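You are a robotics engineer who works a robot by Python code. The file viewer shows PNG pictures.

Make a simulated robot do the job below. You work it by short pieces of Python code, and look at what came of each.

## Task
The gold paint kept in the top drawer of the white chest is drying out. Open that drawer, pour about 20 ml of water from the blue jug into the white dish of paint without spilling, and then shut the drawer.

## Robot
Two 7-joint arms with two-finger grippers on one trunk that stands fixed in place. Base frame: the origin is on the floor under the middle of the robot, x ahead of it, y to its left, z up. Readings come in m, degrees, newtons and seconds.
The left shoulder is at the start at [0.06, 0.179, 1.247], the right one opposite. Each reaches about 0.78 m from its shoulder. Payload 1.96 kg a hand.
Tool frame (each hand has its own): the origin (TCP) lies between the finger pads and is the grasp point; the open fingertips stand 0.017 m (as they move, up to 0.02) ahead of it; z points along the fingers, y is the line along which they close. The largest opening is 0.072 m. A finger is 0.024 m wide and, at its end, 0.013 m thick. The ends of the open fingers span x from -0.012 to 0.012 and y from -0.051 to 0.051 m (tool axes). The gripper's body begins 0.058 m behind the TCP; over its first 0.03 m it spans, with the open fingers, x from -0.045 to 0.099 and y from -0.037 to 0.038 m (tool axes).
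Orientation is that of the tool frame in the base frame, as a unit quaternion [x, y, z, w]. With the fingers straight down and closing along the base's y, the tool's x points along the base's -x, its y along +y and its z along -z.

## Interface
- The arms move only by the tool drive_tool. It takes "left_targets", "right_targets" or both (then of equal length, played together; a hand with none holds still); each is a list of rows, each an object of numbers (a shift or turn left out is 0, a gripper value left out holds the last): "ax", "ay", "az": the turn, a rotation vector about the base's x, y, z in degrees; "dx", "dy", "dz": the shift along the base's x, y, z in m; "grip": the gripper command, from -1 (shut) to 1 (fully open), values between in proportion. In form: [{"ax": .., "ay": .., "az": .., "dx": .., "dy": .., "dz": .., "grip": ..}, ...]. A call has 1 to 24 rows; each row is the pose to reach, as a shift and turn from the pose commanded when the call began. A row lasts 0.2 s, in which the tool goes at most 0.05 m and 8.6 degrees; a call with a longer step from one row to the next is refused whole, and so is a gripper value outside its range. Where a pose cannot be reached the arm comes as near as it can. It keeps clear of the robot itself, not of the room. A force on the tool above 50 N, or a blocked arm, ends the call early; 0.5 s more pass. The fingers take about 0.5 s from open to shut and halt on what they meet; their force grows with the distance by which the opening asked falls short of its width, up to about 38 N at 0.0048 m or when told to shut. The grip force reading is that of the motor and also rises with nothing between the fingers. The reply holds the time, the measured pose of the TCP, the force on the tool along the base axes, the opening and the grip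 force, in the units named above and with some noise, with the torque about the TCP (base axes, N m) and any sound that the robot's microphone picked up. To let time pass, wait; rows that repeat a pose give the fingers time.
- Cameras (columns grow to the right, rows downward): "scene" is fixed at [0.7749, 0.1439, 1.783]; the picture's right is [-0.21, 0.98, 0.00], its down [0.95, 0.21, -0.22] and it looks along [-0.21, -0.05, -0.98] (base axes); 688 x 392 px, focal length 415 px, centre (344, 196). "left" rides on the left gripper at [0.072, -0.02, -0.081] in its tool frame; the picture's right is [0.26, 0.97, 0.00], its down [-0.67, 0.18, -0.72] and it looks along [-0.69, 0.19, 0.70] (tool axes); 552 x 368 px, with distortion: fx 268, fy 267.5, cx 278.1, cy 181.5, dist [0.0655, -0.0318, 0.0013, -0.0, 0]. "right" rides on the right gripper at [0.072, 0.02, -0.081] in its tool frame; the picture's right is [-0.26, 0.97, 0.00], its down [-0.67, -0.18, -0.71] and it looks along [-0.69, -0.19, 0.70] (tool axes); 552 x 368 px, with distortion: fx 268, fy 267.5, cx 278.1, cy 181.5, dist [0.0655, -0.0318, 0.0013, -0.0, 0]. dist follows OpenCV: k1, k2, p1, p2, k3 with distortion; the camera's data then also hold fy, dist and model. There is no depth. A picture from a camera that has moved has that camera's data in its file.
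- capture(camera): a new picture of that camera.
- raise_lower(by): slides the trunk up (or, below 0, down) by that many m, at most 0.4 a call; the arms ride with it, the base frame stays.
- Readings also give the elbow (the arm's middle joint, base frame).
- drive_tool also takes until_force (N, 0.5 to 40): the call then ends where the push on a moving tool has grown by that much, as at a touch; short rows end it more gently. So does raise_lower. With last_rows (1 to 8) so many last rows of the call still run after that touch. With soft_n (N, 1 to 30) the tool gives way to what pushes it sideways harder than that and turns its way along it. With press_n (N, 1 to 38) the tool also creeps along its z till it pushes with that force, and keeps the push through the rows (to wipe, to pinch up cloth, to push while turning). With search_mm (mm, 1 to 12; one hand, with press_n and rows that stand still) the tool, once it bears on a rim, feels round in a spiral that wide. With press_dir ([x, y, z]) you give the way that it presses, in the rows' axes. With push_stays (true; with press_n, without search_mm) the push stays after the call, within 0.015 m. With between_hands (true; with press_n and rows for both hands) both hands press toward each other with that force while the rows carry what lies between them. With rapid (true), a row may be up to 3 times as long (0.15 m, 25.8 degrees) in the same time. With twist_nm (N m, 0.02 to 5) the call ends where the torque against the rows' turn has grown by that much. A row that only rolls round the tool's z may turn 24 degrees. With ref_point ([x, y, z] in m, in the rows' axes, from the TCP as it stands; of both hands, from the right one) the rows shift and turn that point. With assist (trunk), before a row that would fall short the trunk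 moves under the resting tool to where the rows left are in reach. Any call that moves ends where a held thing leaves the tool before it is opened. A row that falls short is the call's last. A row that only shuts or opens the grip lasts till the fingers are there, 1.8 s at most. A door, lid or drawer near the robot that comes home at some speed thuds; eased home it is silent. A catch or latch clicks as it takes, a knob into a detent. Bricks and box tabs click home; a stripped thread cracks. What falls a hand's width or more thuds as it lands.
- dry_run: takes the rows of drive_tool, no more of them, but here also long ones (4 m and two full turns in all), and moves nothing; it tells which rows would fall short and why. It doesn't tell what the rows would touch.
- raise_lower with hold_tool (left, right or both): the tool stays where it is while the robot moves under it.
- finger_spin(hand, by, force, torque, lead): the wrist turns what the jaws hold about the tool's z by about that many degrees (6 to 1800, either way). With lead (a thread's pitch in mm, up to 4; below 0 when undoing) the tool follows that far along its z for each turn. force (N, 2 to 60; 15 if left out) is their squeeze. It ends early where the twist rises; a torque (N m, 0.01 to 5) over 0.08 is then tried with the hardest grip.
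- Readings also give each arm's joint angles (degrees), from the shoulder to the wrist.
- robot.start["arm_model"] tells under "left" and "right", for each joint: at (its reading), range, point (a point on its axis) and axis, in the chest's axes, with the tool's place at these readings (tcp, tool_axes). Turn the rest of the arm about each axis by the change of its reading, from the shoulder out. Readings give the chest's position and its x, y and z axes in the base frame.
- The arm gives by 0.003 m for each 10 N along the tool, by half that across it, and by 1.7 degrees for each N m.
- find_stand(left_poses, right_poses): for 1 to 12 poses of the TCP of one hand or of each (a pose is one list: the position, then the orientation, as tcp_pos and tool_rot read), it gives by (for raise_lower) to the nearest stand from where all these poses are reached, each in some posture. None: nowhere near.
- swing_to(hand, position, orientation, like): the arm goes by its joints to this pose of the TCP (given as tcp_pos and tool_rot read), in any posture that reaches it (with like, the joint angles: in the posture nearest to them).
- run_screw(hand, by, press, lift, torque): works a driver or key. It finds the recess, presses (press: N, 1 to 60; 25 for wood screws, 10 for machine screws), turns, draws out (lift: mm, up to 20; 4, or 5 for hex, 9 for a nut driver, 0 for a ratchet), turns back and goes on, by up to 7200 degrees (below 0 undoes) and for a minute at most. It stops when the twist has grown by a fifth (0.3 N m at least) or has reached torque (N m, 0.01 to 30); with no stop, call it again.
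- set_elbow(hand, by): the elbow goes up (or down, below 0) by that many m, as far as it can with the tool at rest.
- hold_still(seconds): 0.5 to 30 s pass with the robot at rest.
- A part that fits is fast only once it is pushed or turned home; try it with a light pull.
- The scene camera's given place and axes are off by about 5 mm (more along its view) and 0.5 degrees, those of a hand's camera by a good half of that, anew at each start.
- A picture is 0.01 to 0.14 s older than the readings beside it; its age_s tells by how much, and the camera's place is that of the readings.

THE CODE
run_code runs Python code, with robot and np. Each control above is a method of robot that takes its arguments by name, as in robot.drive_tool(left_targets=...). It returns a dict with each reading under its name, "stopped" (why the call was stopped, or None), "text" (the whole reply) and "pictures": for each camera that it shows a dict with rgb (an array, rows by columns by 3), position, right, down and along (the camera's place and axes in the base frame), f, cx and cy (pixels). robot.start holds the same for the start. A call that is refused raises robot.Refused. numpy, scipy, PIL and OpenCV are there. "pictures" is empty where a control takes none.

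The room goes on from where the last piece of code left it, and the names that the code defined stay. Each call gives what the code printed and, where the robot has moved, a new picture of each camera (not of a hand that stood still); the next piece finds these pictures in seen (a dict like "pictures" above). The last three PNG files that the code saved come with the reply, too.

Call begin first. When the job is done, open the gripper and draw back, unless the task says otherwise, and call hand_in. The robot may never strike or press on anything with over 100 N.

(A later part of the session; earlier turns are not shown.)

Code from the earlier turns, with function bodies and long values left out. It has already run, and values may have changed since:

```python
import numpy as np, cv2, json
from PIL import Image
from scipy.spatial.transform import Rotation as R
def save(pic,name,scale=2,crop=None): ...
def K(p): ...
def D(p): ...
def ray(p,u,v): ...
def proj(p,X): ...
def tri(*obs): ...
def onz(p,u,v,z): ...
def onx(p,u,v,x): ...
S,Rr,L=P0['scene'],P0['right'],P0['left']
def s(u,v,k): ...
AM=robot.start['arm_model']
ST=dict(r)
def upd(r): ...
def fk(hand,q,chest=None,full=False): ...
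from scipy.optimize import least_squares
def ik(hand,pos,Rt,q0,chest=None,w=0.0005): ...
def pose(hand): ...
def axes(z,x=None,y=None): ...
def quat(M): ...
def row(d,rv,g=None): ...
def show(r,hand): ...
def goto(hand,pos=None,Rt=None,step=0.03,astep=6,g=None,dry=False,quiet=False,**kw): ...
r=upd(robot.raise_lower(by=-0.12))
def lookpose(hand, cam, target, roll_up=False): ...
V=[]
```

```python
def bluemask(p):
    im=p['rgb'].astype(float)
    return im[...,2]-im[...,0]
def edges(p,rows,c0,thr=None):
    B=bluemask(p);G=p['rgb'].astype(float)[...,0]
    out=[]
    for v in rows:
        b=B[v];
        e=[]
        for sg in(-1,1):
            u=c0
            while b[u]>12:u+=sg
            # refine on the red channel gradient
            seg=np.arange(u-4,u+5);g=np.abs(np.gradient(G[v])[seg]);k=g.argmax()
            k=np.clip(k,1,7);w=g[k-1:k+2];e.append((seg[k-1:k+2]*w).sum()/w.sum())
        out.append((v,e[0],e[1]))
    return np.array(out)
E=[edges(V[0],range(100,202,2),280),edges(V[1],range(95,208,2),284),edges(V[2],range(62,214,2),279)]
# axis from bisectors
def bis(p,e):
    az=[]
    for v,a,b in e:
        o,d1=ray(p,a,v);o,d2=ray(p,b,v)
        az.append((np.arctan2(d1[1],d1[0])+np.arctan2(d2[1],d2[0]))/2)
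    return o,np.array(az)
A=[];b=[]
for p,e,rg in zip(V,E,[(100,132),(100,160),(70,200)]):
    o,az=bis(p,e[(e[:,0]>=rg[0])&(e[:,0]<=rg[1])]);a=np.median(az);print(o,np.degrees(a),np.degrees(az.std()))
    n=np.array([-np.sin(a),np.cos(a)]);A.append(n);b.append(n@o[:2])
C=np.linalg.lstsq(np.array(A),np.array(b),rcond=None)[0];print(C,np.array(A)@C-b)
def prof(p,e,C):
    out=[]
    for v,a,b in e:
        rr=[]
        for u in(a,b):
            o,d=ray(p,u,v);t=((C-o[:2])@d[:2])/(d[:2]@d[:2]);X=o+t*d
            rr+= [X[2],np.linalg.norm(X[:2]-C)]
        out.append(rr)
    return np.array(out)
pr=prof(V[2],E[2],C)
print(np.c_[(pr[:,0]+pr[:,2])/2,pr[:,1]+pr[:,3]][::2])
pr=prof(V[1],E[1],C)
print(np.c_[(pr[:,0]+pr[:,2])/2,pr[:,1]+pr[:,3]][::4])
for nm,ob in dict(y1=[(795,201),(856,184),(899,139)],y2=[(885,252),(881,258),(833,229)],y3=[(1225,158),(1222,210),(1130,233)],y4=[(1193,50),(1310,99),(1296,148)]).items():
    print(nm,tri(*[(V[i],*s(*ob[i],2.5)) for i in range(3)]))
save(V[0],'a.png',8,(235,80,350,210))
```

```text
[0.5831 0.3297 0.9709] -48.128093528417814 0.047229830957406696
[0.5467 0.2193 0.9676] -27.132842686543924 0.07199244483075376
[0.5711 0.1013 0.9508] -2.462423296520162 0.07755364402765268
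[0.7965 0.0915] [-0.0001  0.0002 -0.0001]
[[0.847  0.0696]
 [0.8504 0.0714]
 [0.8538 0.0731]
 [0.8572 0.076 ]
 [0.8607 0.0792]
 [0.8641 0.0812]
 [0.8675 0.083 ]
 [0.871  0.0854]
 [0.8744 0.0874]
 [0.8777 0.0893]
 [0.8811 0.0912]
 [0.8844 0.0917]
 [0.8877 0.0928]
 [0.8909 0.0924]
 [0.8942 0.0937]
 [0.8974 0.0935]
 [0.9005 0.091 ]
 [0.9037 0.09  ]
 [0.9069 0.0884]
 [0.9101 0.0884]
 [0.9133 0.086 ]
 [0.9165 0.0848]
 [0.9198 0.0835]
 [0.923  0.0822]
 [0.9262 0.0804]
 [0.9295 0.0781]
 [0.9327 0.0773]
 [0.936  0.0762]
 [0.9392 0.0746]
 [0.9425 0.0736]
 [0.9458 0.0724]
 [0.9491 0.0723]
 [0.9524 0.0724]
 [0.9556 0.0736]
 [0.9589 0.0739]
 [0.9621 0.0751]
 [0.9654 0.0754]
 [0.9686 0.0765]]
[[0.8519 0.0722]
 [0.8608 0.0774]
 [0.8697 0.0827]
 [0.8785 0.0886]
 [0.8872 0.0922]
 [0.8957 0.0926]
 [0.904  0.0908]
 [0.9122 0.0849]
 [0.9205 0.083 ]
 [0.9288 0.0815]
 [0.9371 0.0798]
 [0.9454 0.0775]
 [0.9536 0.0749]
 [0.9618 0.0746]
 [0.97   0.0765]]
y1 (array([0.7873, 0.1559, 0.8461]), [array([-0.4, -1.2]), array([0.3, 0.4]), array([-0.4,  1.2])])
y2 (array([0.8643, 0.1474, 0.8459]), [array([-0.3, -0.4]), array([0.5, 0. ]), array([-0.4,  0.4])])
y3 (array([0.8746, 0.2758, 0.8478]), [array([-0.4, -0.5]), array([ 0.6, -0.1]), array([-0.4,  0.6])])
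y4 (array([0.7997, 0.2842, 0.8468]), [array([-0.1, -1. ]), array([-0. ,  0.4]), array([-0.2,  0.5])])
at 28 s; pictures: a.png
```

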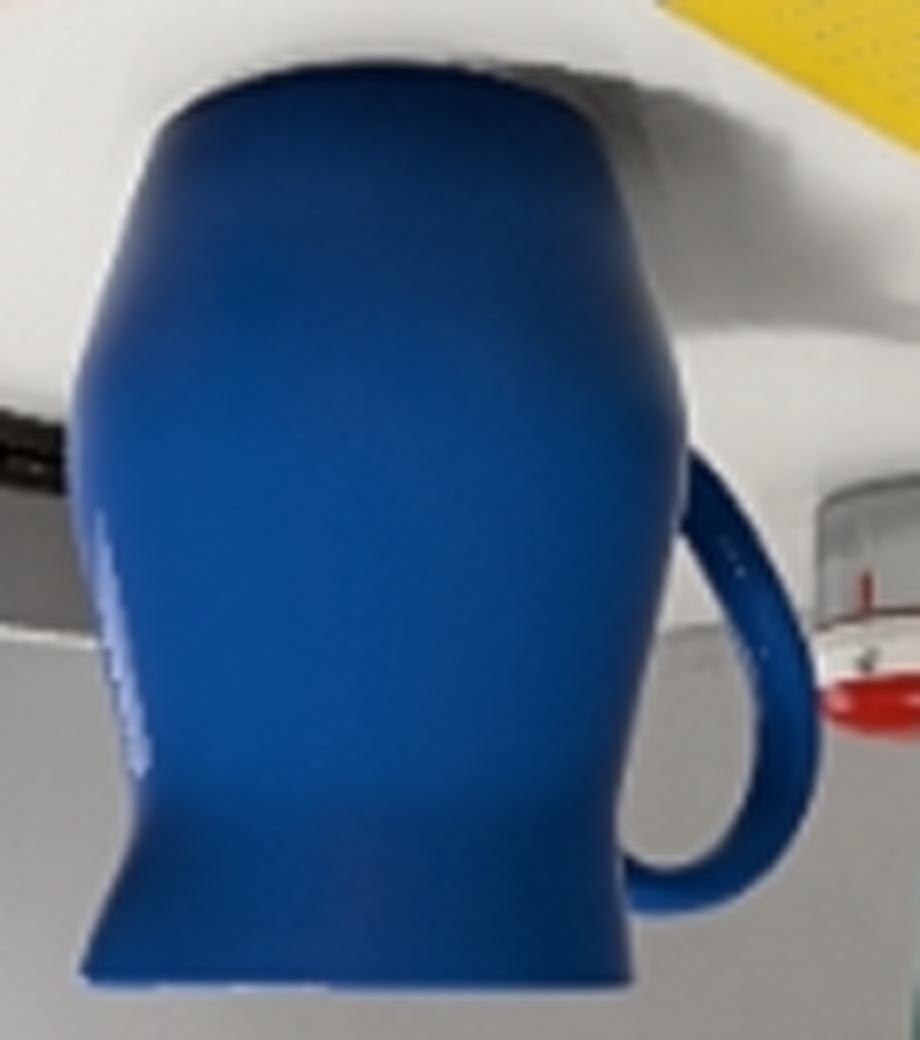

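```python
JC0=C.copy()
goto('left',[0.50,0.22,1.06],axes([0.5,0,-0.866],y=[0,1,0]))
r=upd(robot.raise_lower(by=-0.08))
Mk=axes([np.cos(np.radians(25)),0,-np.sin(np.radians(25))],y=[0,1,0])
for p in([0.62,-0.157,0.78],[0.715,-0.157,0.74],[0.42,-0.157,0.74]):
    q=ik('right',np.array(p),Mk,ST['right_joint angles']);print(q,fk('right',q[0],full=True)[2][[3,5]])
print(goto('right',[0.60,-0.157,0.78],Mk,dry=True))
goto('right',[0.60,-0.20,0.76],Mk)
KV=[robot.capture(camera='right')['pictures']['right']]
goto('right',[0.63,-0.12,0.72],Mk)
KV.append(robot.capture(camera='right')['pictures']['right'])
save(KV[0],'a.png',2);save(KV[1],'b.png',2)
```

```text
left t 29.8 stop None pos [0.5002, 0.2221, 1.0608] rot [0.001, 0.966, -0.004, 0.259] F [1.0, 0.2, -0.3] None T [0.01, -0.01, 0.0] w 0.072 0.1 q [-15.6, 10.2, -24.5, 118.3, 21.0, 23.9, -24.7] el [0.1412, 0.174, 1.3872] chest 1.1271
  >> ["left joints allow a turn about the tool's z of: [160.0, -230.0]"]
(array([ -6.2502,  62.4302,  -3.3728,  98.4142,   4.1894, -45.5411,
         1.7202]), np.float64(5.031689707875189e-07), np.float64(0.0003400399611660703)) [[ 0.3129 -0.1536  1.1432]
 [ 0.4496 -0.157   0.8594]]
(array([ -4.7609,  82.3846,  -3.5855,  61.2942,   5.0079, -28.4238,
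         0.5854]), np.float64(7.87935316973395e-07), np.float64(0.0002814256547425394)) [[ 0.3304 -0.1588  1.0505]
 [ 0.5446 -0.157   0.8194]]
(array([-10.5663,  66.1303,  -2.6374, 132.9384,   7.627 , -83.3954,
         5.3319]), np.float64(9.486114991321859e-07), np.float64(0.0004896535288911226)) [[ 0.3156 -0.133   1.1266]
 [ 0.2496 -0.157   0.8194]]
every row is in reach
right t 34.6 stop None pos [0.6011, -0.1999, 0.76] rot [0.0, 0.843, 0.003, 0.537] F [0.4, -0.1, 0.1] None T [0.0, 0.0, -0.02] w 0.0721 0.0 q [19.5, 66.4, 17.2, 101.4, -5.7, -49.6, -15.6] el [0.3108, -0.2582, 1.1269] chest 1.0485
  >> ["right joints allow a turn about the tool's z of: [230.0, -250.0]"]
right t 35.9 stop None pos [0.6292, -0.1211, 0.7184] rot [-0.001, 0.843, -0.002, 0.538] F [-0.5, 0.8, 0.2] None T [0.0, -0.01, 0.03] w 0.0721 0.1 q [7.6, 77.3, 18.7, 86.9, 6.3, -49.2, -22.2] el [0.3323, -0.1994, 1.0757] chest 1.0485
  >> ["right joints allow a turn about the tool's z of: [190.0, -230.0]"]
at 36 s; pictures: scene, right, left, a.png, b.png
```

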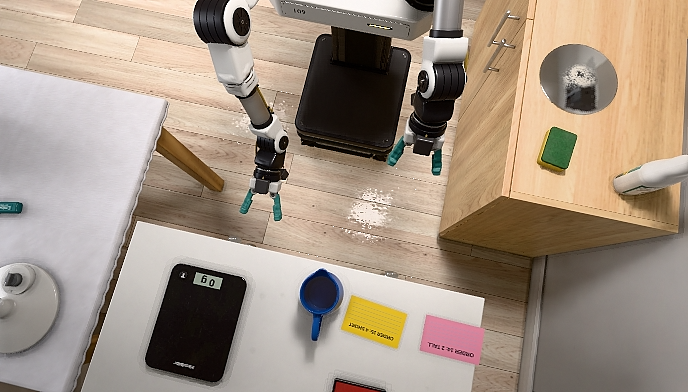

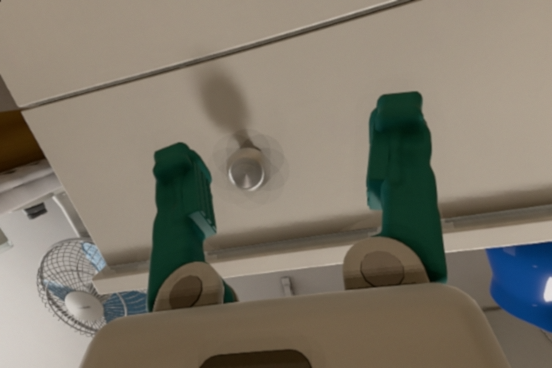

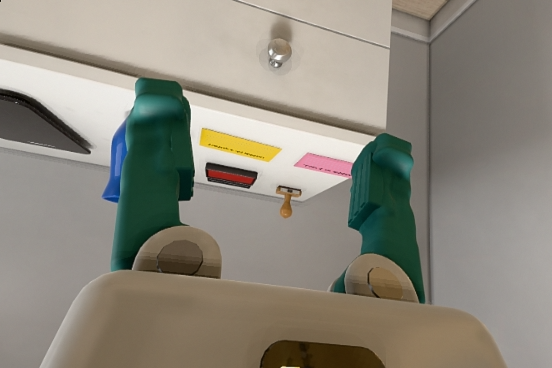

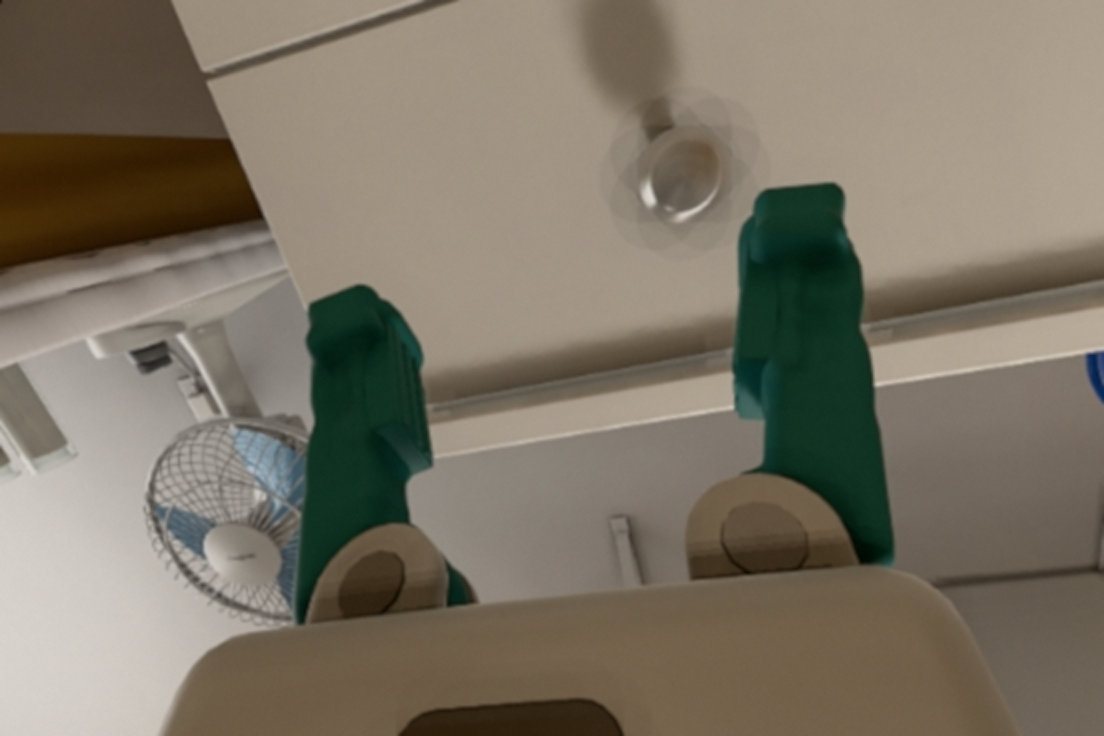

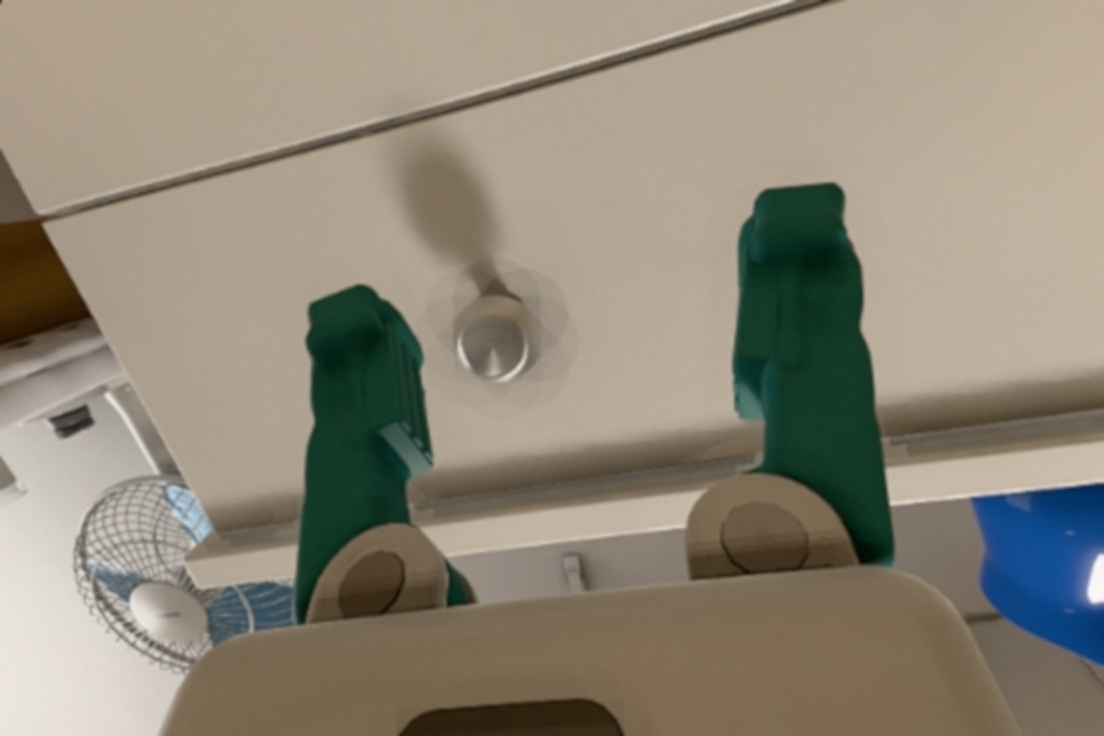

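```python
print('head R cam',tri((KV[0],*s(681,180,2)),(KV[1],*s(493,343,2)),(Rr,*s(655,377,2.5))))
print('head L cam',tri((V[0],*s(376,166,2.5)),(V[1],*s(191,55,2.5))))
print('head both',tri((KV[0],*s(681,180,2)),(KV[1],*s(493,343,2)),(V[1],*s(191,55,2.5))))
print('foot',tri((V[0],*s(413,176,2.5)),(V[1],*s(243,79,2.5)),(Rr,*s(658,395,2.5))))
print('drawer low right corner',tri((KV[0],*s(208,77,2)),(KV[1],*s(42,220,2))))
LL=seen['left']
print('left knob',tri((LL,279,47),(Rr,*s(1114,277,2.5))))
print('low left corner',tri((LL,389,47),(L,*s(666,364,2.5))))
print('top right corner',tri((KV[1],*s(199,587,2)),(V[1],*s(42,317,2.5))))
```

```text
head R cam (array([ 0.7153, -0.1608,  0.7438]), [array([-0.1, -0.2]), array([-1. ,  0.6]), array([0.4, 0. ])])
head L cam (array([ 0.7209, -0.1773,  0.728 ]), [array([-0., -0.]), array([0. , 0.1])])
head both (array([ 0.7123, -0.1592,  0.742 ]), [array([ 2.1, -3.1]), array([-0.6, -0.7]), array([-0.8,  2.1])])
foot (array([ 0.7439, -0.1689,  0.7317]), [array([0.2, 0.7]), array([1.5, 1.2]), array([-0.3, -1.1])])
drawer low right corner (array([ 0.7411, -0.3431,  0.6593]), [array([0., 0.]), array([-0.1, -0. ])])
left knob (array([0.717 , 0.2403, 0.736 ]), [array([0.8, 3.4]), array([-1.6, -1.5])])
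low left corner (array([0.7396, 0.4232, 0.6524]), [array([-0.5,  0.6]), array([ 0.2, -0.4])])
top right corner (array([ 0.7252, -0.35  ,  0.8438]), [array([ 0.3, -0.5]), array([-0.4,  0.1])])
at 36 s; pictures: none, as the robot has not moved
```

```python
goto('right',[0.67,-0.160,0.75],Mk,g=0.5)
goto('right',[0.712,-0.160,0.742],Mk,step=0.01,until_force=5)
c=robot.capture(camera='right')['pictures']['right'];save(c,'a.png',2)
print(tri((KV[0],*s(681,180,2)),(KV[1],*s(493,343,2))),proj(c,[0.715,-0.160,0.742]))
```

```text
right t 37.4 stop None pos [0.6677, -0.1593, 0.7512] rot [-0.001, 0.843, -0.002, 0.538] F [0.1, 0.1, -0.3] None T [-0.02, 0.0, 0.02] w 0.0543 0.0 q [11.1, 74.0, 17.8, 81.9, 2.9, -39.9, -20.5] el [0.3258, -0.217, 1.0909] chest 1.0485
  >> ["right joints allow a turn about the tool's z of: [200.0, -240.0]"]
right t 39.6 stop None pos [0.7131, -0.1602, 0.7407] rot [0.0, 0.844, 0.002, 0.537] F [0.3, -0.6, -0.2] None T [-0.02, -0.01, 0.01] w 0.0543 0.0 q [8.6, 81.9, 17.2, 64.5, 3.3, -30.5, -20.7] el [0.3324, -0.2077, 1.053] chest 1.0485
  >> ["right joints allow a turn about the tool's z of: [170.0, -230.0]"]
(array([ 0.7174, -0.1605,  0.7441]), [array([ 0., -0.]), array([-0., -0.])]) [[282.1531 161.6865]]
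at 40 s; pictures: scene, right, a.png
```

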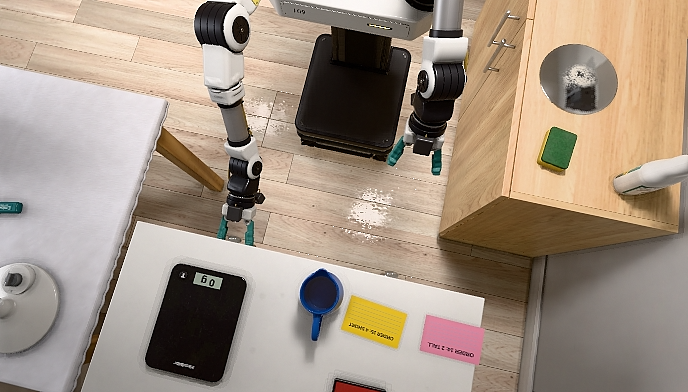

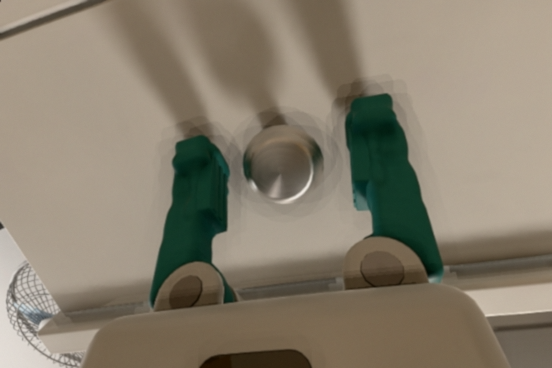

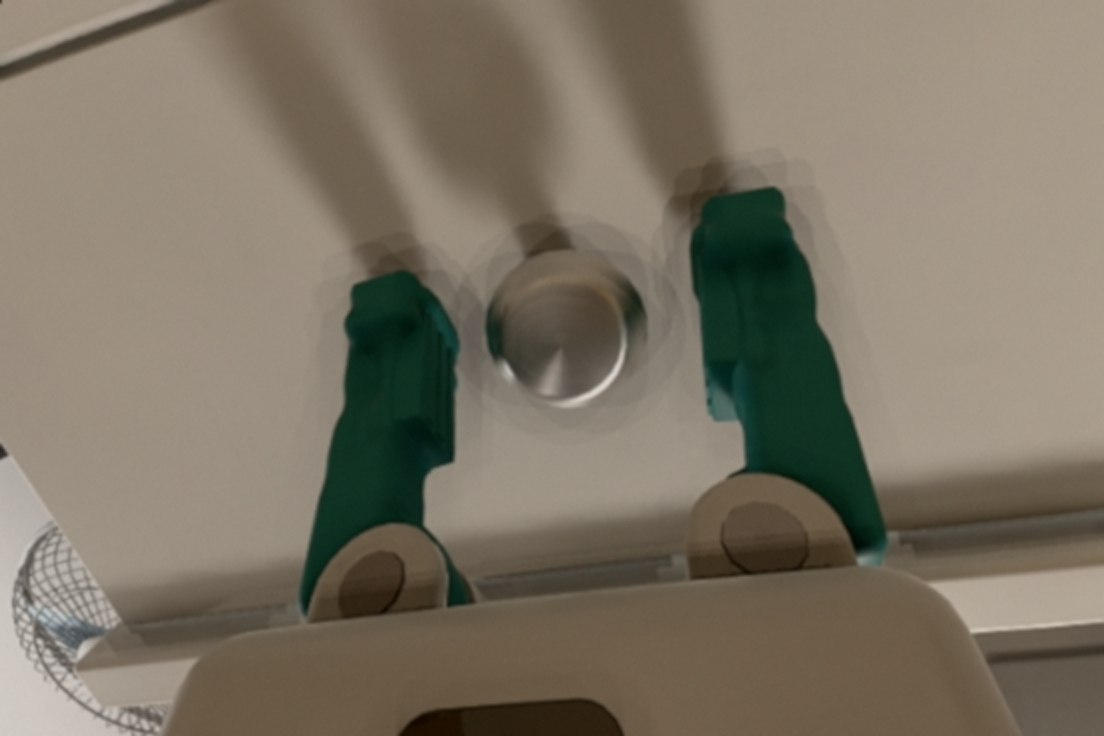

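```python
def grip(hand,g,n=2,quiet=False):
    r=upd(robot.drive_tool(**{hand+'_targets':[{'grip':float(g)}]*n}))
    if not quiet:show(r,hand)
    return r
def smooth(hand,d,rv=(0,0,0),n=24,quiet=False,**kw):
    d=np.array(d,float);rv=np.array(rv,float)
    ss=[(1-np.cos(np.pi*k/n))/2 for k in range(1,n+1)]
    r=upd(robot.drive_tool(**{hand+'_targets':[row(d*a,rv*a) for a in ss]},**kw))
    if not quiet:show(r,hand)
    return r
grip('right',-1,3)
KN0=np.array(ST['right_tcp_pos'])
smooth('right',[-0.04,0,0],n=16,until_force=25)
```

```text
right t 41.0 stop None pos [0.7117, -0.1606, 0.7421] rot [0.0, 0.844, 0.003, 0.537] F [-0.2, -0.9, 0.3] [0.08, -0.16, 0.38] T [0.02, -0.02, 0.06] w 0.0332 37.8 q [8.7, 81.9, 17.3, 64.5, 3.1, -30.3, -20.6] el [0.3303, -0.2103, 1.05] chest 1.0485
  >> ["right joints allow a turn about the tool's z of: [170.0, -230.0]"]
right t 44.4 stop None pos [0.6753, -0.1605, 0.7424] rot [0.0, 0.844, 0.003, 0.537] F [3.4, -2.6, -0.5] None T [-0.01, 0.0, 0.03] w 0.0332 38.3 q [10.8, 76.4, 17.4, 78.4, 1.9, -38.5, -19.4] el [0.3247, -0.2191, 1.0778] chest 1.0471
  >> ["right joints allow a turn about the tool's z of: [190.0, -230.0]"]
at 44 s; pictures: scene, right
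```

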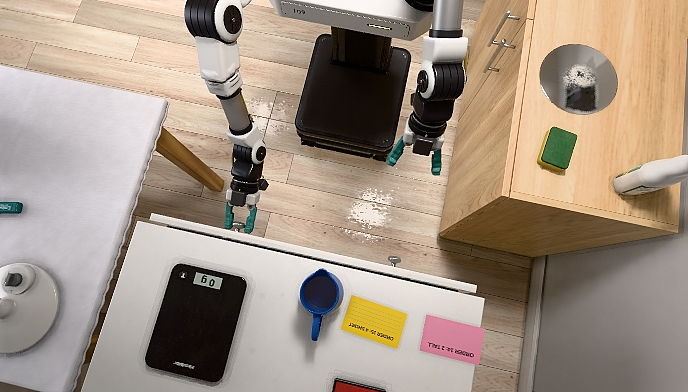

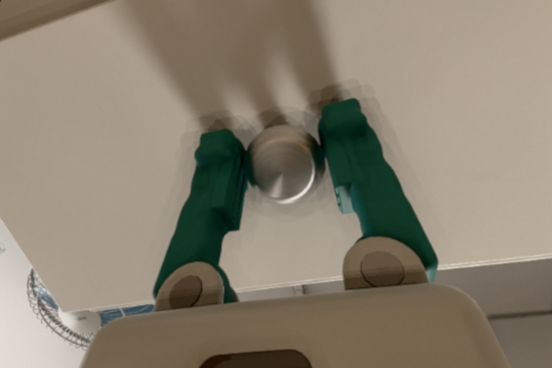

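```python
smooth('right',[-0.07,-0.001,0],n=20,until_force=15)
smooth('right',[-0.08,-0.001,0],n=20,until_force=15)
```

```text
right t 48.9 stop None pos [0.6049, -0.1616, 0.7416] rot [0.002, 0.845, 0.002, 0.535] F [4.8, 2.4, 0.3] None T [0.01, 0.02, 0.01] w 0.0332 37.3 q [14.5, 69.8, 18.2, 98.5, 0.1, -51.1, -18.7] el [0.3219, -0.2361, 1.1049] chest 1.0458
  >> ["right joints allow a turn about the tool's z of: [210.0, -240.0]"]
right t 53.4 stop None pos [0.5262, -0.1603, 0.7411] rot [0.001, 0.844, 0.002, 0.536] F [4.1, 2.0, 2.7] None T [0.04, 0.02, 0.01] w 0.0329 38.2 q [16.4, 66.2, 17.4, 116.1, -1.7, -64.8, -17.2] el [0.3133, -0.2411, 1.1246] chest 1.0458
  >> ["right joints allow a turn about the tool's z of: [230.0, -240.0]"]
at 53 s; pictures: scene, right
```

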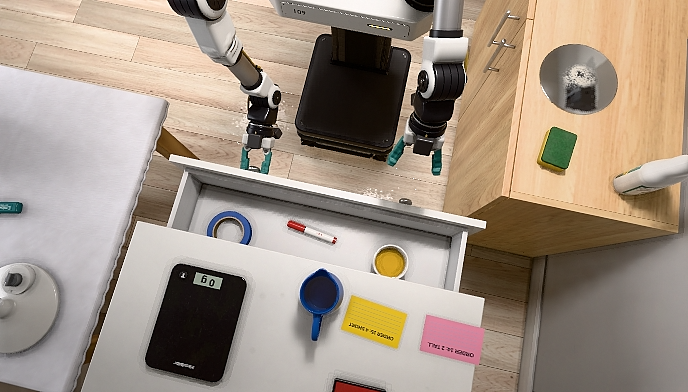

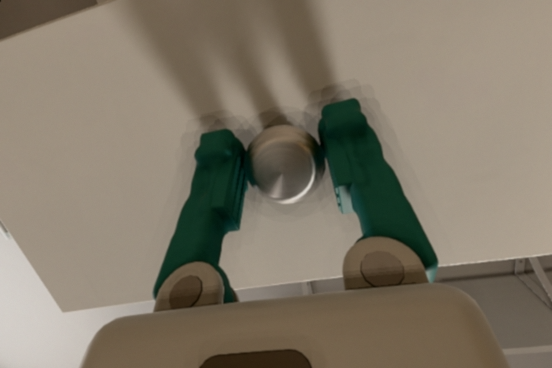

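```python
r=smooth('right',[-0.07,0,0],n=20,until_force=10)
if not r['stopped']: r=smooth('right',[-0.05,0,0],n=20,until_force=7)
```

```text
right t 57.6 stop None pos [0.4552, -0.1606, 0.7417] rot [0.0, 0.844, 0.004, 0.536] F [3.2, 6.1, -0.3] None T [0.02, -0.06, 0.07] w 0.0329 37.8 q [18.1, 67.0, 16.3, 128.6, -4.3, -77.5, -17.3] el [0.3122, -0.2511, 1.1243] chest 1.048
  >> ["right joints allow a turn about the tool's z of: [260.0, -230.0]"]
right t 61.8 stop None pos [0.4052, -0.161, 0.7412] rot [-0.001, 0.845, 0.004, 0.535] F [3.8, 8.6, -1.2] None T [0.0, 0.04, 0.03] w 0.0329 37.7 q [18.3, 69.0, 14.4, 136.2, -6.0, -86.9, -17.2] el [0.3128, -0.2525, 1.1145] chest 1.048
  >> ["right joints allow a turn about the tool's z of: [290.0, -230.0]"]
at 62 s; pictures: scene, right
```

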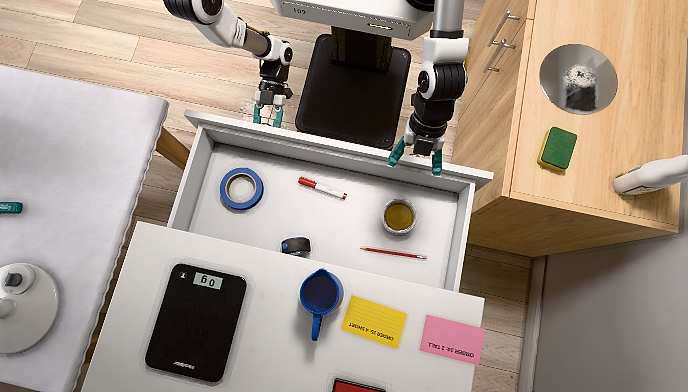

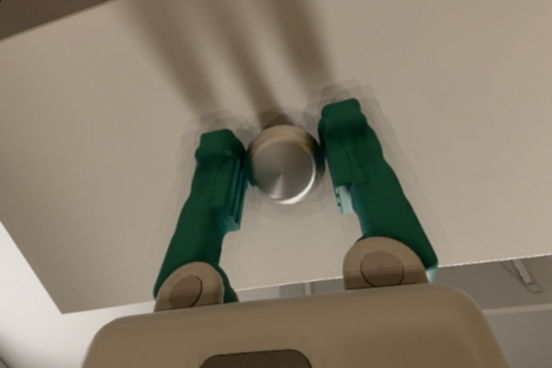

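```python
smooth('right',[0,0.0012,0],n=3)
KN1=np.array(ST['right_tcp_pos']);QK1=ST['right_joint angles']
grip('right',0.6,3)
print(goto('right',[0.36,-0.165,0.76],Mk,dry=True))
goto('right',[0.36,-0.165,0.76],Mk,step=0.015)
M60=axes([0.5,0,-0.866],y=[0,1,0])
print(goto('right',[0.36,-0.20,0.92],M60,dry=True))
goto('right',[0.36,-0.20,0.92],M60)
save(robot.capture(camera='left')['pictures']['left'],'a.png',2)
SD0=robot.capture(camera='scene')['pictures']['scene']
save(SD0,'b.png',4,(160,90,510,330))
```

```text
right t 62.6 stop None pos [0.4052, -0.161, 0.7412] rot [-0.001, 0.845, 0.004, 0.535] F [2.6, 4.5, -0.5] None T [0.0, 0.06, 0.1] w 0.0329 38.4 q [18.2, 69.0, 14.5, 136.2, -5.9, -86.9, -17.3] el [0.3128, -0.2525, 1.1145] chest 1.048
  >> ["right joints allow a turn about the tool's z of: [290.0, -230.0]"]
right t 64.7 stop None pos [0.405, -0.1612, 0.7413] rot [0.0, 0.845, 0.003, 0.534] F [1.6, -0.1, 0.2] [0.43, 0.62, -0.17] T [-0.01, -0.02, -0.01] w 0.0572 0.0 q [18.2, 68.9, 14.6, 136.2, -5.8, -86.7, -17.3] el [0.3128, -0.2525, 1.1145] chest 1.0483
  >> ["right joints allow a turn about the tool's z of: [290.0, -230.0]"]
right hand would fall short: row 2 (row 2: the arm would meet the robot's body; short by 0.003 m and 0.0 degrees; the last pose is in reach with the trunk moved by 0.05 m; with assist the robot looks for a place from which the rows are in reach)
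right t 65.9 stop None pos [0.3629, -0.1651, 0.7602] rot [0.003, 0.841, -0.001, 0.541] F [-0.1, -0.3, 0.1] None T [-0.01, -0.06, -0.02] w 0.0572 0.0 q [18.6, 68.8, 13.0, 144.6, -7.0, -95.8, -17.5] el [0.3121, -0.2543, 1.1153] chest 1.0483
  >> ["right joints allow a turn about the tool's z of: [100.0, -190.0]"]
right hand would fall short: row 1, 2, 3, 4, 5, 6 (row 1: the arm would meet the robot's body; short by 0.026 m and 6.0 degrees; the last pose is in reach with the trunk moved by -0.1 m; with assist the robot looks for a place from which the rows are in reach)
right t 66.6 stop None pos [0.3623, -0.1645, 0.761] rot [0.003, 0.841, -0.001, 0.541] F [0.4, 0.7, -0.5] None T [-0.01, 0.01, -0.04] w 0.0572 0.0 q [18.7, 68.5, 13.0, 144.9, -7.0, -95.8, -17.4] el [0.3105, -0.2542, 1.1167] chest 1.0482
  >> ["right hand out of reach, approached as far as the arm can: row 1 (row 1: the arm would meet the robot's body; short by 0.026 m and 6.0 degrees)", "right joints allow a turn about the tool's z of: [100.0, -190.0]"]
at 67 s; pictures: scene, right, a.png, b.png
```

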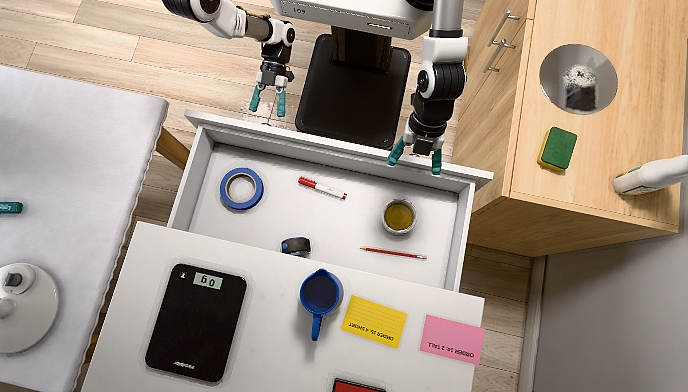

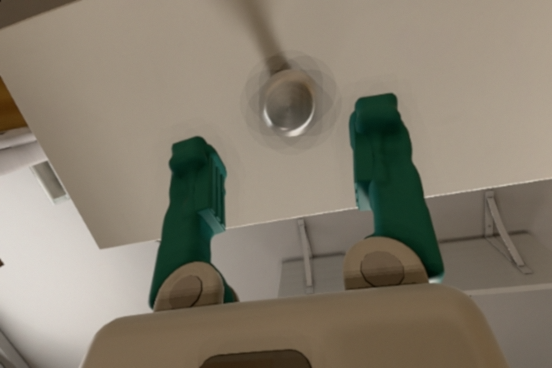

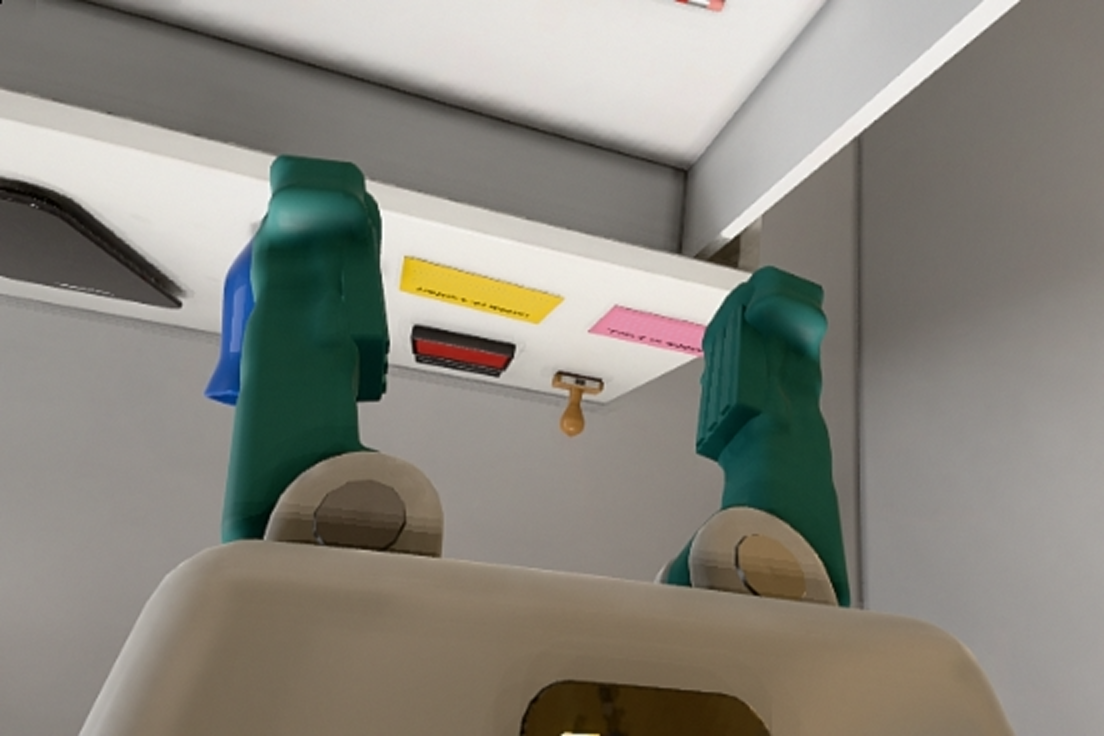

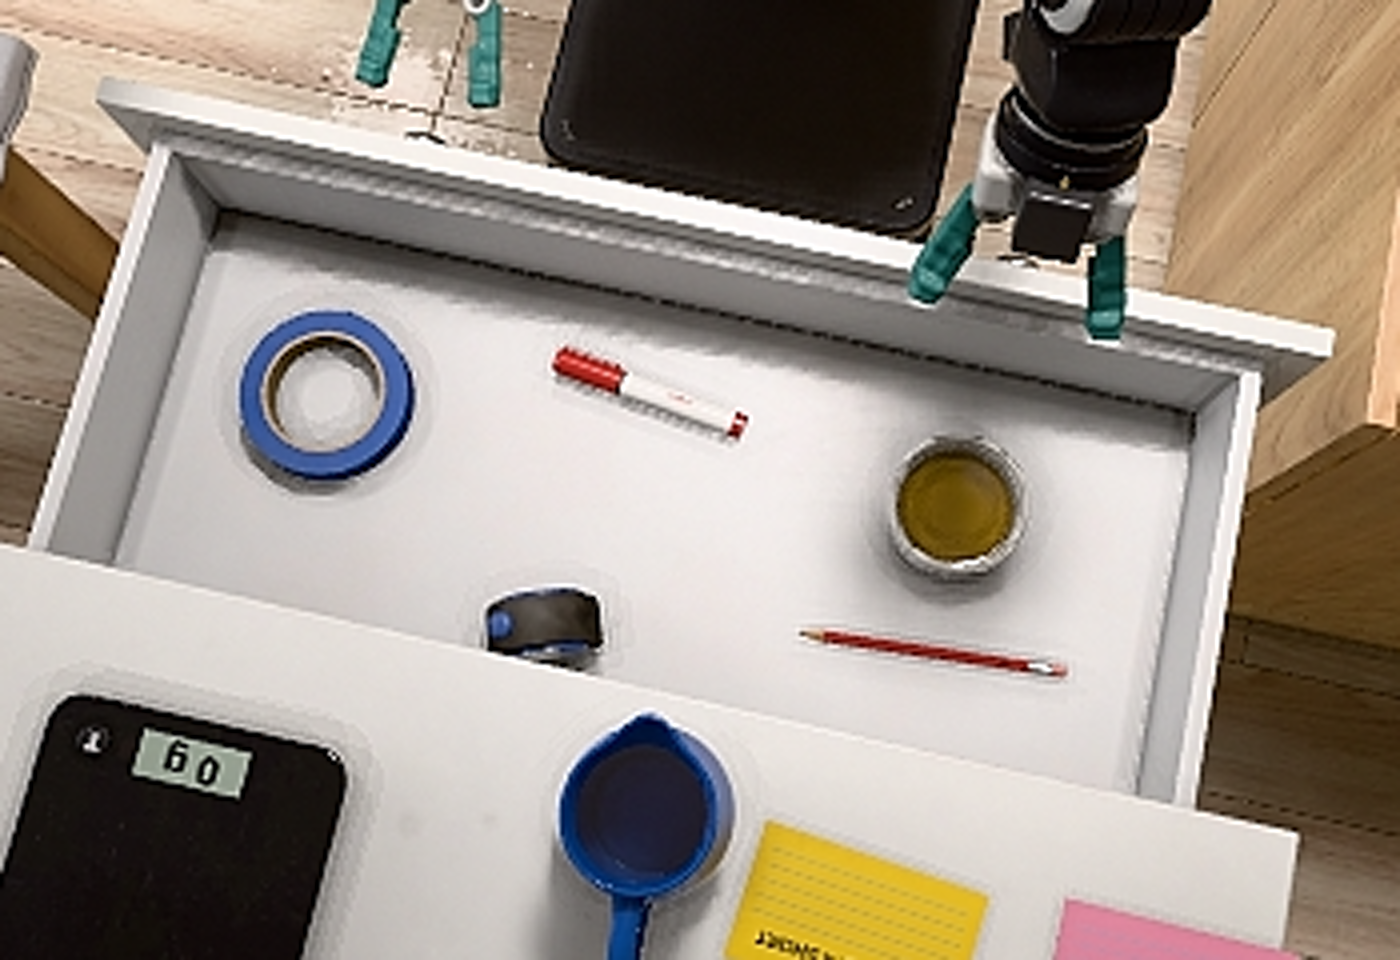

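```python
r=upd(robot.raise_lower(by=0.14));show(r,'right')
print(goto('right',[0.47,-0.20,1.04],M60,dry=True))
goto('right',[0.47,-0.20,0.93],Mk)
goto('right',[0.47,-0.20,1.10],M60)
for cam in([0.46,0.26,0.95],[0.50,0.12,0.93],[0.55,0.28,0.92]):
    p,M=lookpose('left',np.array(cam),[0.66,0.25,0.70])
    print(p,M[:,2],ik('left',p,M,ST['left_joint angles']))
```

```text
right t 68.9 stop None pos [0.3618, -0.1647, 0.9006] rot [0.002, 0.843, -0.001, 0.539] F [-0.7, 0.3, 0.3] None T [0.01, -0.02, 0.0] w 0.0572 0.1 q [18.8, 68.3, 13.3, 145.1, -6.9, -95.6, -17.6] el [0.3113, -0.257, 1.2539] chest 1.1864
right hand would fall short: row 1, 2, 3, 4, 5, 6 (row 1: joint 4 at its end (1 is at the shoulder); short by 0.016 m and 3.0 degrees; another posture of the arm reaches the last pose; with assist the robot looks for a place from which the rows are in reach)
right t 70.1 stop None pos [0.4706, -0.2003, 0.9319] rot [0.002, 0.844, -0.001, 0.536] F [-0.4, 0.3, 0.3] None T [-0.01, 0.02, -0.01] w 0.0572 0.0 q [21.5, 53.4, 13.8, 133.4, -7.3, -68.9, -13.0] el [0.2847, -0.2588, 1.3222] chest 1.1864
  >> ["right joints allow a turn about the tool's z of: [280.0, -250.0]"]
right t 71.7 stop None pos [0.4697, -0.1986, 1.0984] rot [0.0, 0.966, 0.001, 0.26] F [0.5, -0.1, 0.1] None T [0.02, 0.0, 0.01] w 0.0572 0.1 q [9.8, 6.0, 6.3, 127.5, 4.5, 16.4, -7.7] el [0.1237, -0.1857, 1.4524] chest 1.1864
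  >> ["right joints allow a turn about the tool's z of: [190.0, -220.0]"]
[0.5243 0.2569 0.8606] [-0.1208  0.0026 -0.9927] (array([ -2.114 ,  68.6418, -17.5439,  72.1478,  20.6692,  49.315 ,
       -38.3276]), np.float64(8.978321355565711e-07), np.float64(0.00028414541488719873))
[0.5537 0.1638 0.8443] [-0.0488 -0.044  -0.9978] (array([-13.1778,  73.6267, -20.8078,  66.506 ,  31.3213,  48.2156,
         7.8768]), np.float64(1.1496689690402497e-06), np.float64(0.00035911716538500246))
[0.594  0.2681 0.8197] [-0.3028  0.0791 -0.9498] (array([  4.5746,  83.6084,  -6.4139,  47.309 ,  -0.0081,  54.    ,
       -36.6951]), np.float64(0.023761275008461414), np.float64(12.330879926094157))
at 72 s; pictures: scene, right, left
```

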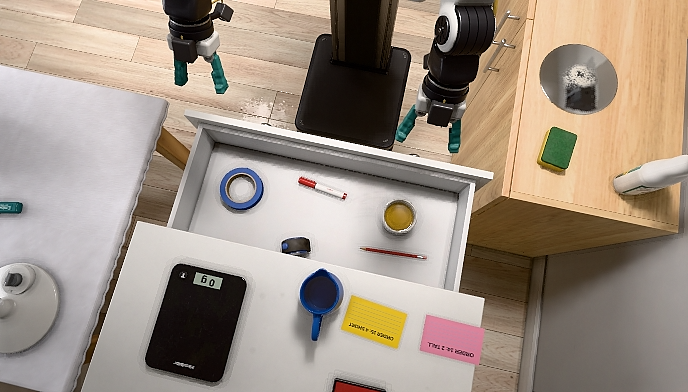

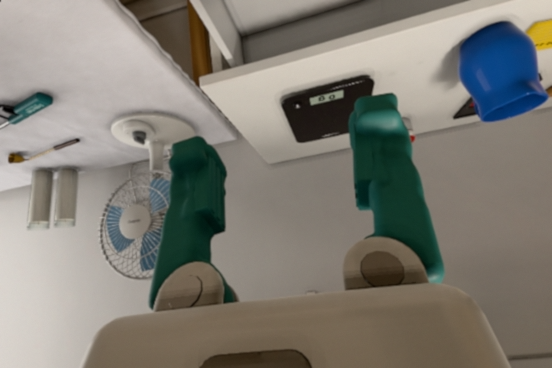

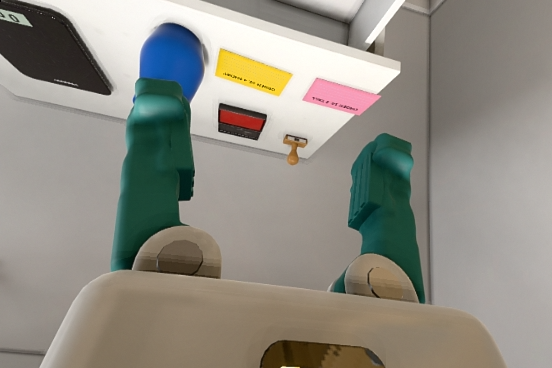

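```python
r=upd(robot.raise_lower(by=0.12))
Mh=axes([1,0,0],y=[0,1,0])
print(goto('left',[0.70,0.13,1.52],Mh,dry=True))
goto('left',[0.70,0.13,1.52],Mh)
G=robot.capture(camera='scene')['pictures']['scene']
def ortho(p,o,ex,ey,w,h,res):
    xs=np.arange(-w/2,w/2,res);ys=np.arange(-h/2,h/2,res)
    X=np.array(o)+xs[None,:,None]*np.array(ex)+ys[:,None,None]*np.array(ey)
    uv=proj(p,X.reshape(-1,3)).reshape(len(ys),len(xs),2).astype(np.float32)
    return cv2.remap(np.ascontiguousarray(p['rgb']),uv[...,0],uv[...,1],cv2.INTER_CUBIC)
def gridded(im,res,st=0.01):
    im=im.copy();h,w=im.shape[:2];ov=im.copy()
    for k in range(-40,41):
        u=int(round(w/2+k*st/res));v=int(round(h/2+k*st/res));col=(255,0,0) if k==0 else (255,255,0)
        cv2.line(ov,(u,0),(u,h),col,1);cv2.line(ov,(0,v),(w,v),col,1)
    return cv2.addWeighted(im,0.6,ov,0.4,0)
p,M=pose('left')
Image.fromarray(gridded(ortho(G,p,M[:,1],M[:,2],0.16,0.18,0.0002),0.0002)).save('a.png')
```

```text
every row is in reach
left t 76.6 stop None pos [0.7005, 0.1278, 1.5163] rot [-0.003, 0.706, 0.0, 0.708] F [0.4, 1.0, -0.4] None T [0.02, -0.02, 0.03] w 0.072 0.0 q [-11.5, 23.3, -6.9, 77.3, 27.6, -11.8, -24.2] el [0.1938, 0.1547, 1.542] chest 1.3075
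  >> ["left joints allow a turn about the tool's z of: [330.0, -320.0]"]
at 77 s; pictures: scene, right, left, a.png
```

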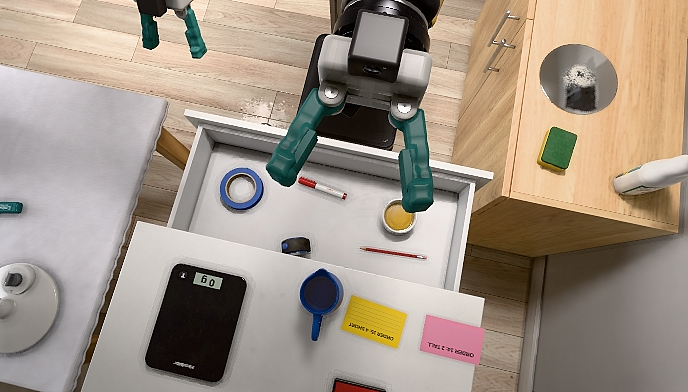

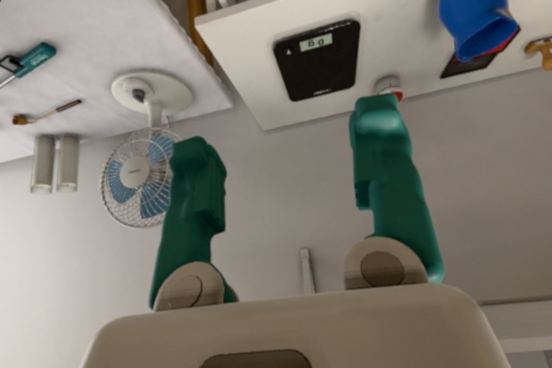

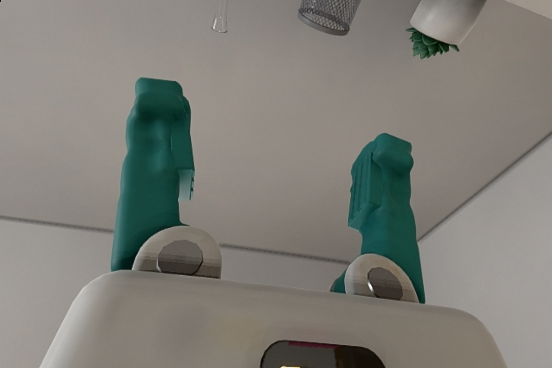

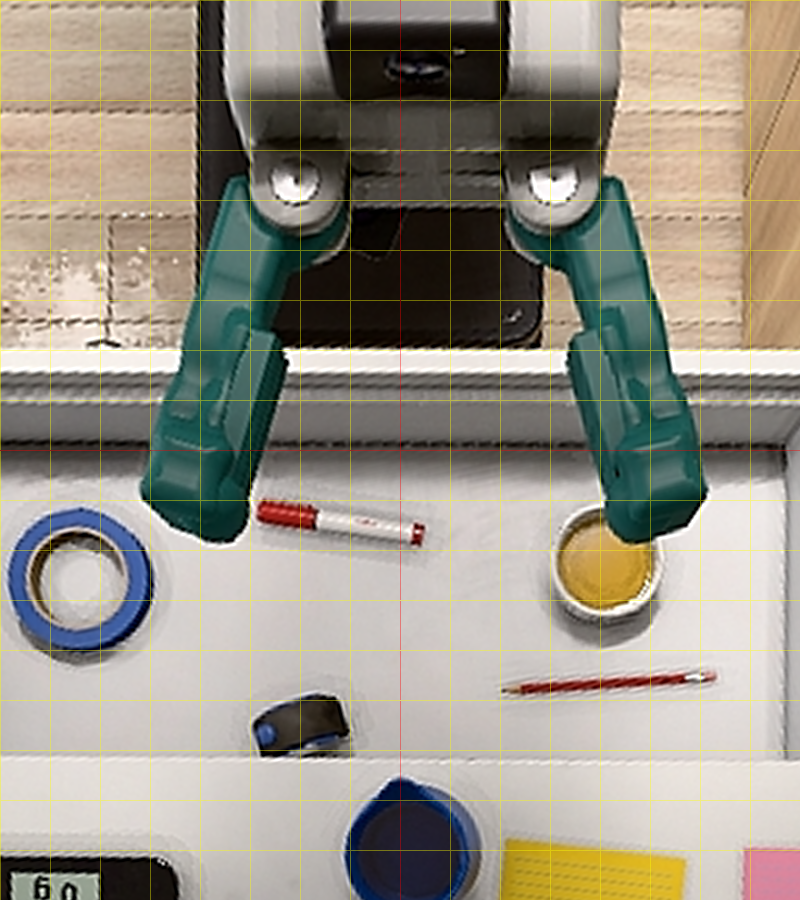

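```python
GO=robot.capture(camera='left')['pictures']['left']
p,M=pose('left')
a=gridded(ortho(GO,p+0.011*M[:,0],M[:,1],M[:,2],0.13,0.10,0.0002),0.0002)
grip('left',-1,3)
GC=robot.capture(camera='left')['pictures']['left']
G2=robot.capture(camera='scene')['pictures']['scene']
p,M=pose('left')
b=gridded(ortho(GC,p+0.011*M[:,0],M[:,1],M[:,2],0.13,0.10,0.0002),0.0002)
Image.fromarray(np.hstack([a,b])).save('a.png')
Image.fromarray(gridded(ortho(G2,p-0.012*M[:,0],M[:,1],M[:,2],0.16,0.18,0.0002),0.0002)).save('b.png')
grip('left',1,3)
hd=np.array([np.cos(np.radians(6.4)),np.sin(np.radians(6.4)),0])
Image.fromarray(gridded(ortho(V[0],[JC0[0],JC0[1],0.91],hd,[0,0,-1],0.18,0.15,0.0002),0.0002)).save('c.png')
```

```text
left t 78.2 stop None pos [0.7011, 0.1278, 1.516] rot [-0.003, 0.707, 0.001, 0.707] F [-0.4, -0.1, 0.7] [-0.01, 0.15, -0.2] T [0.01, 0.0, -0.01] w 0.0 34.6 q [-11.6, 23.6, -7.0, 77.0, 27.7, -11.6, -24.3] el [0.1975, 0.1573, 1.5403] chest 1.3075
  >> ["left joints allow a turn about the tool's z of: [330.0, -320.0]"]
left t 79.6 stop None pos [0.7018, 0.1288, 1.5168] rot [-0.001, 0.706, 0.002, 0.709] F [0.2, 0.0, 0.3] [-0.01, -0.33, 0.11] T [0.02, -0.03, 0.02] w 0.072 0.0 q [-11.5, 23.5, -6.9, 77.0, 27.4, -11.6, -24.2] el [0.1975, 0.1573, 1.5403] chest 1.3075
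  >> ["left joints allow a turn about the tool's z of: [330.0, -320.0]"]
at 80 s; pictures: scene, left, a.png, b.png, c.png
```

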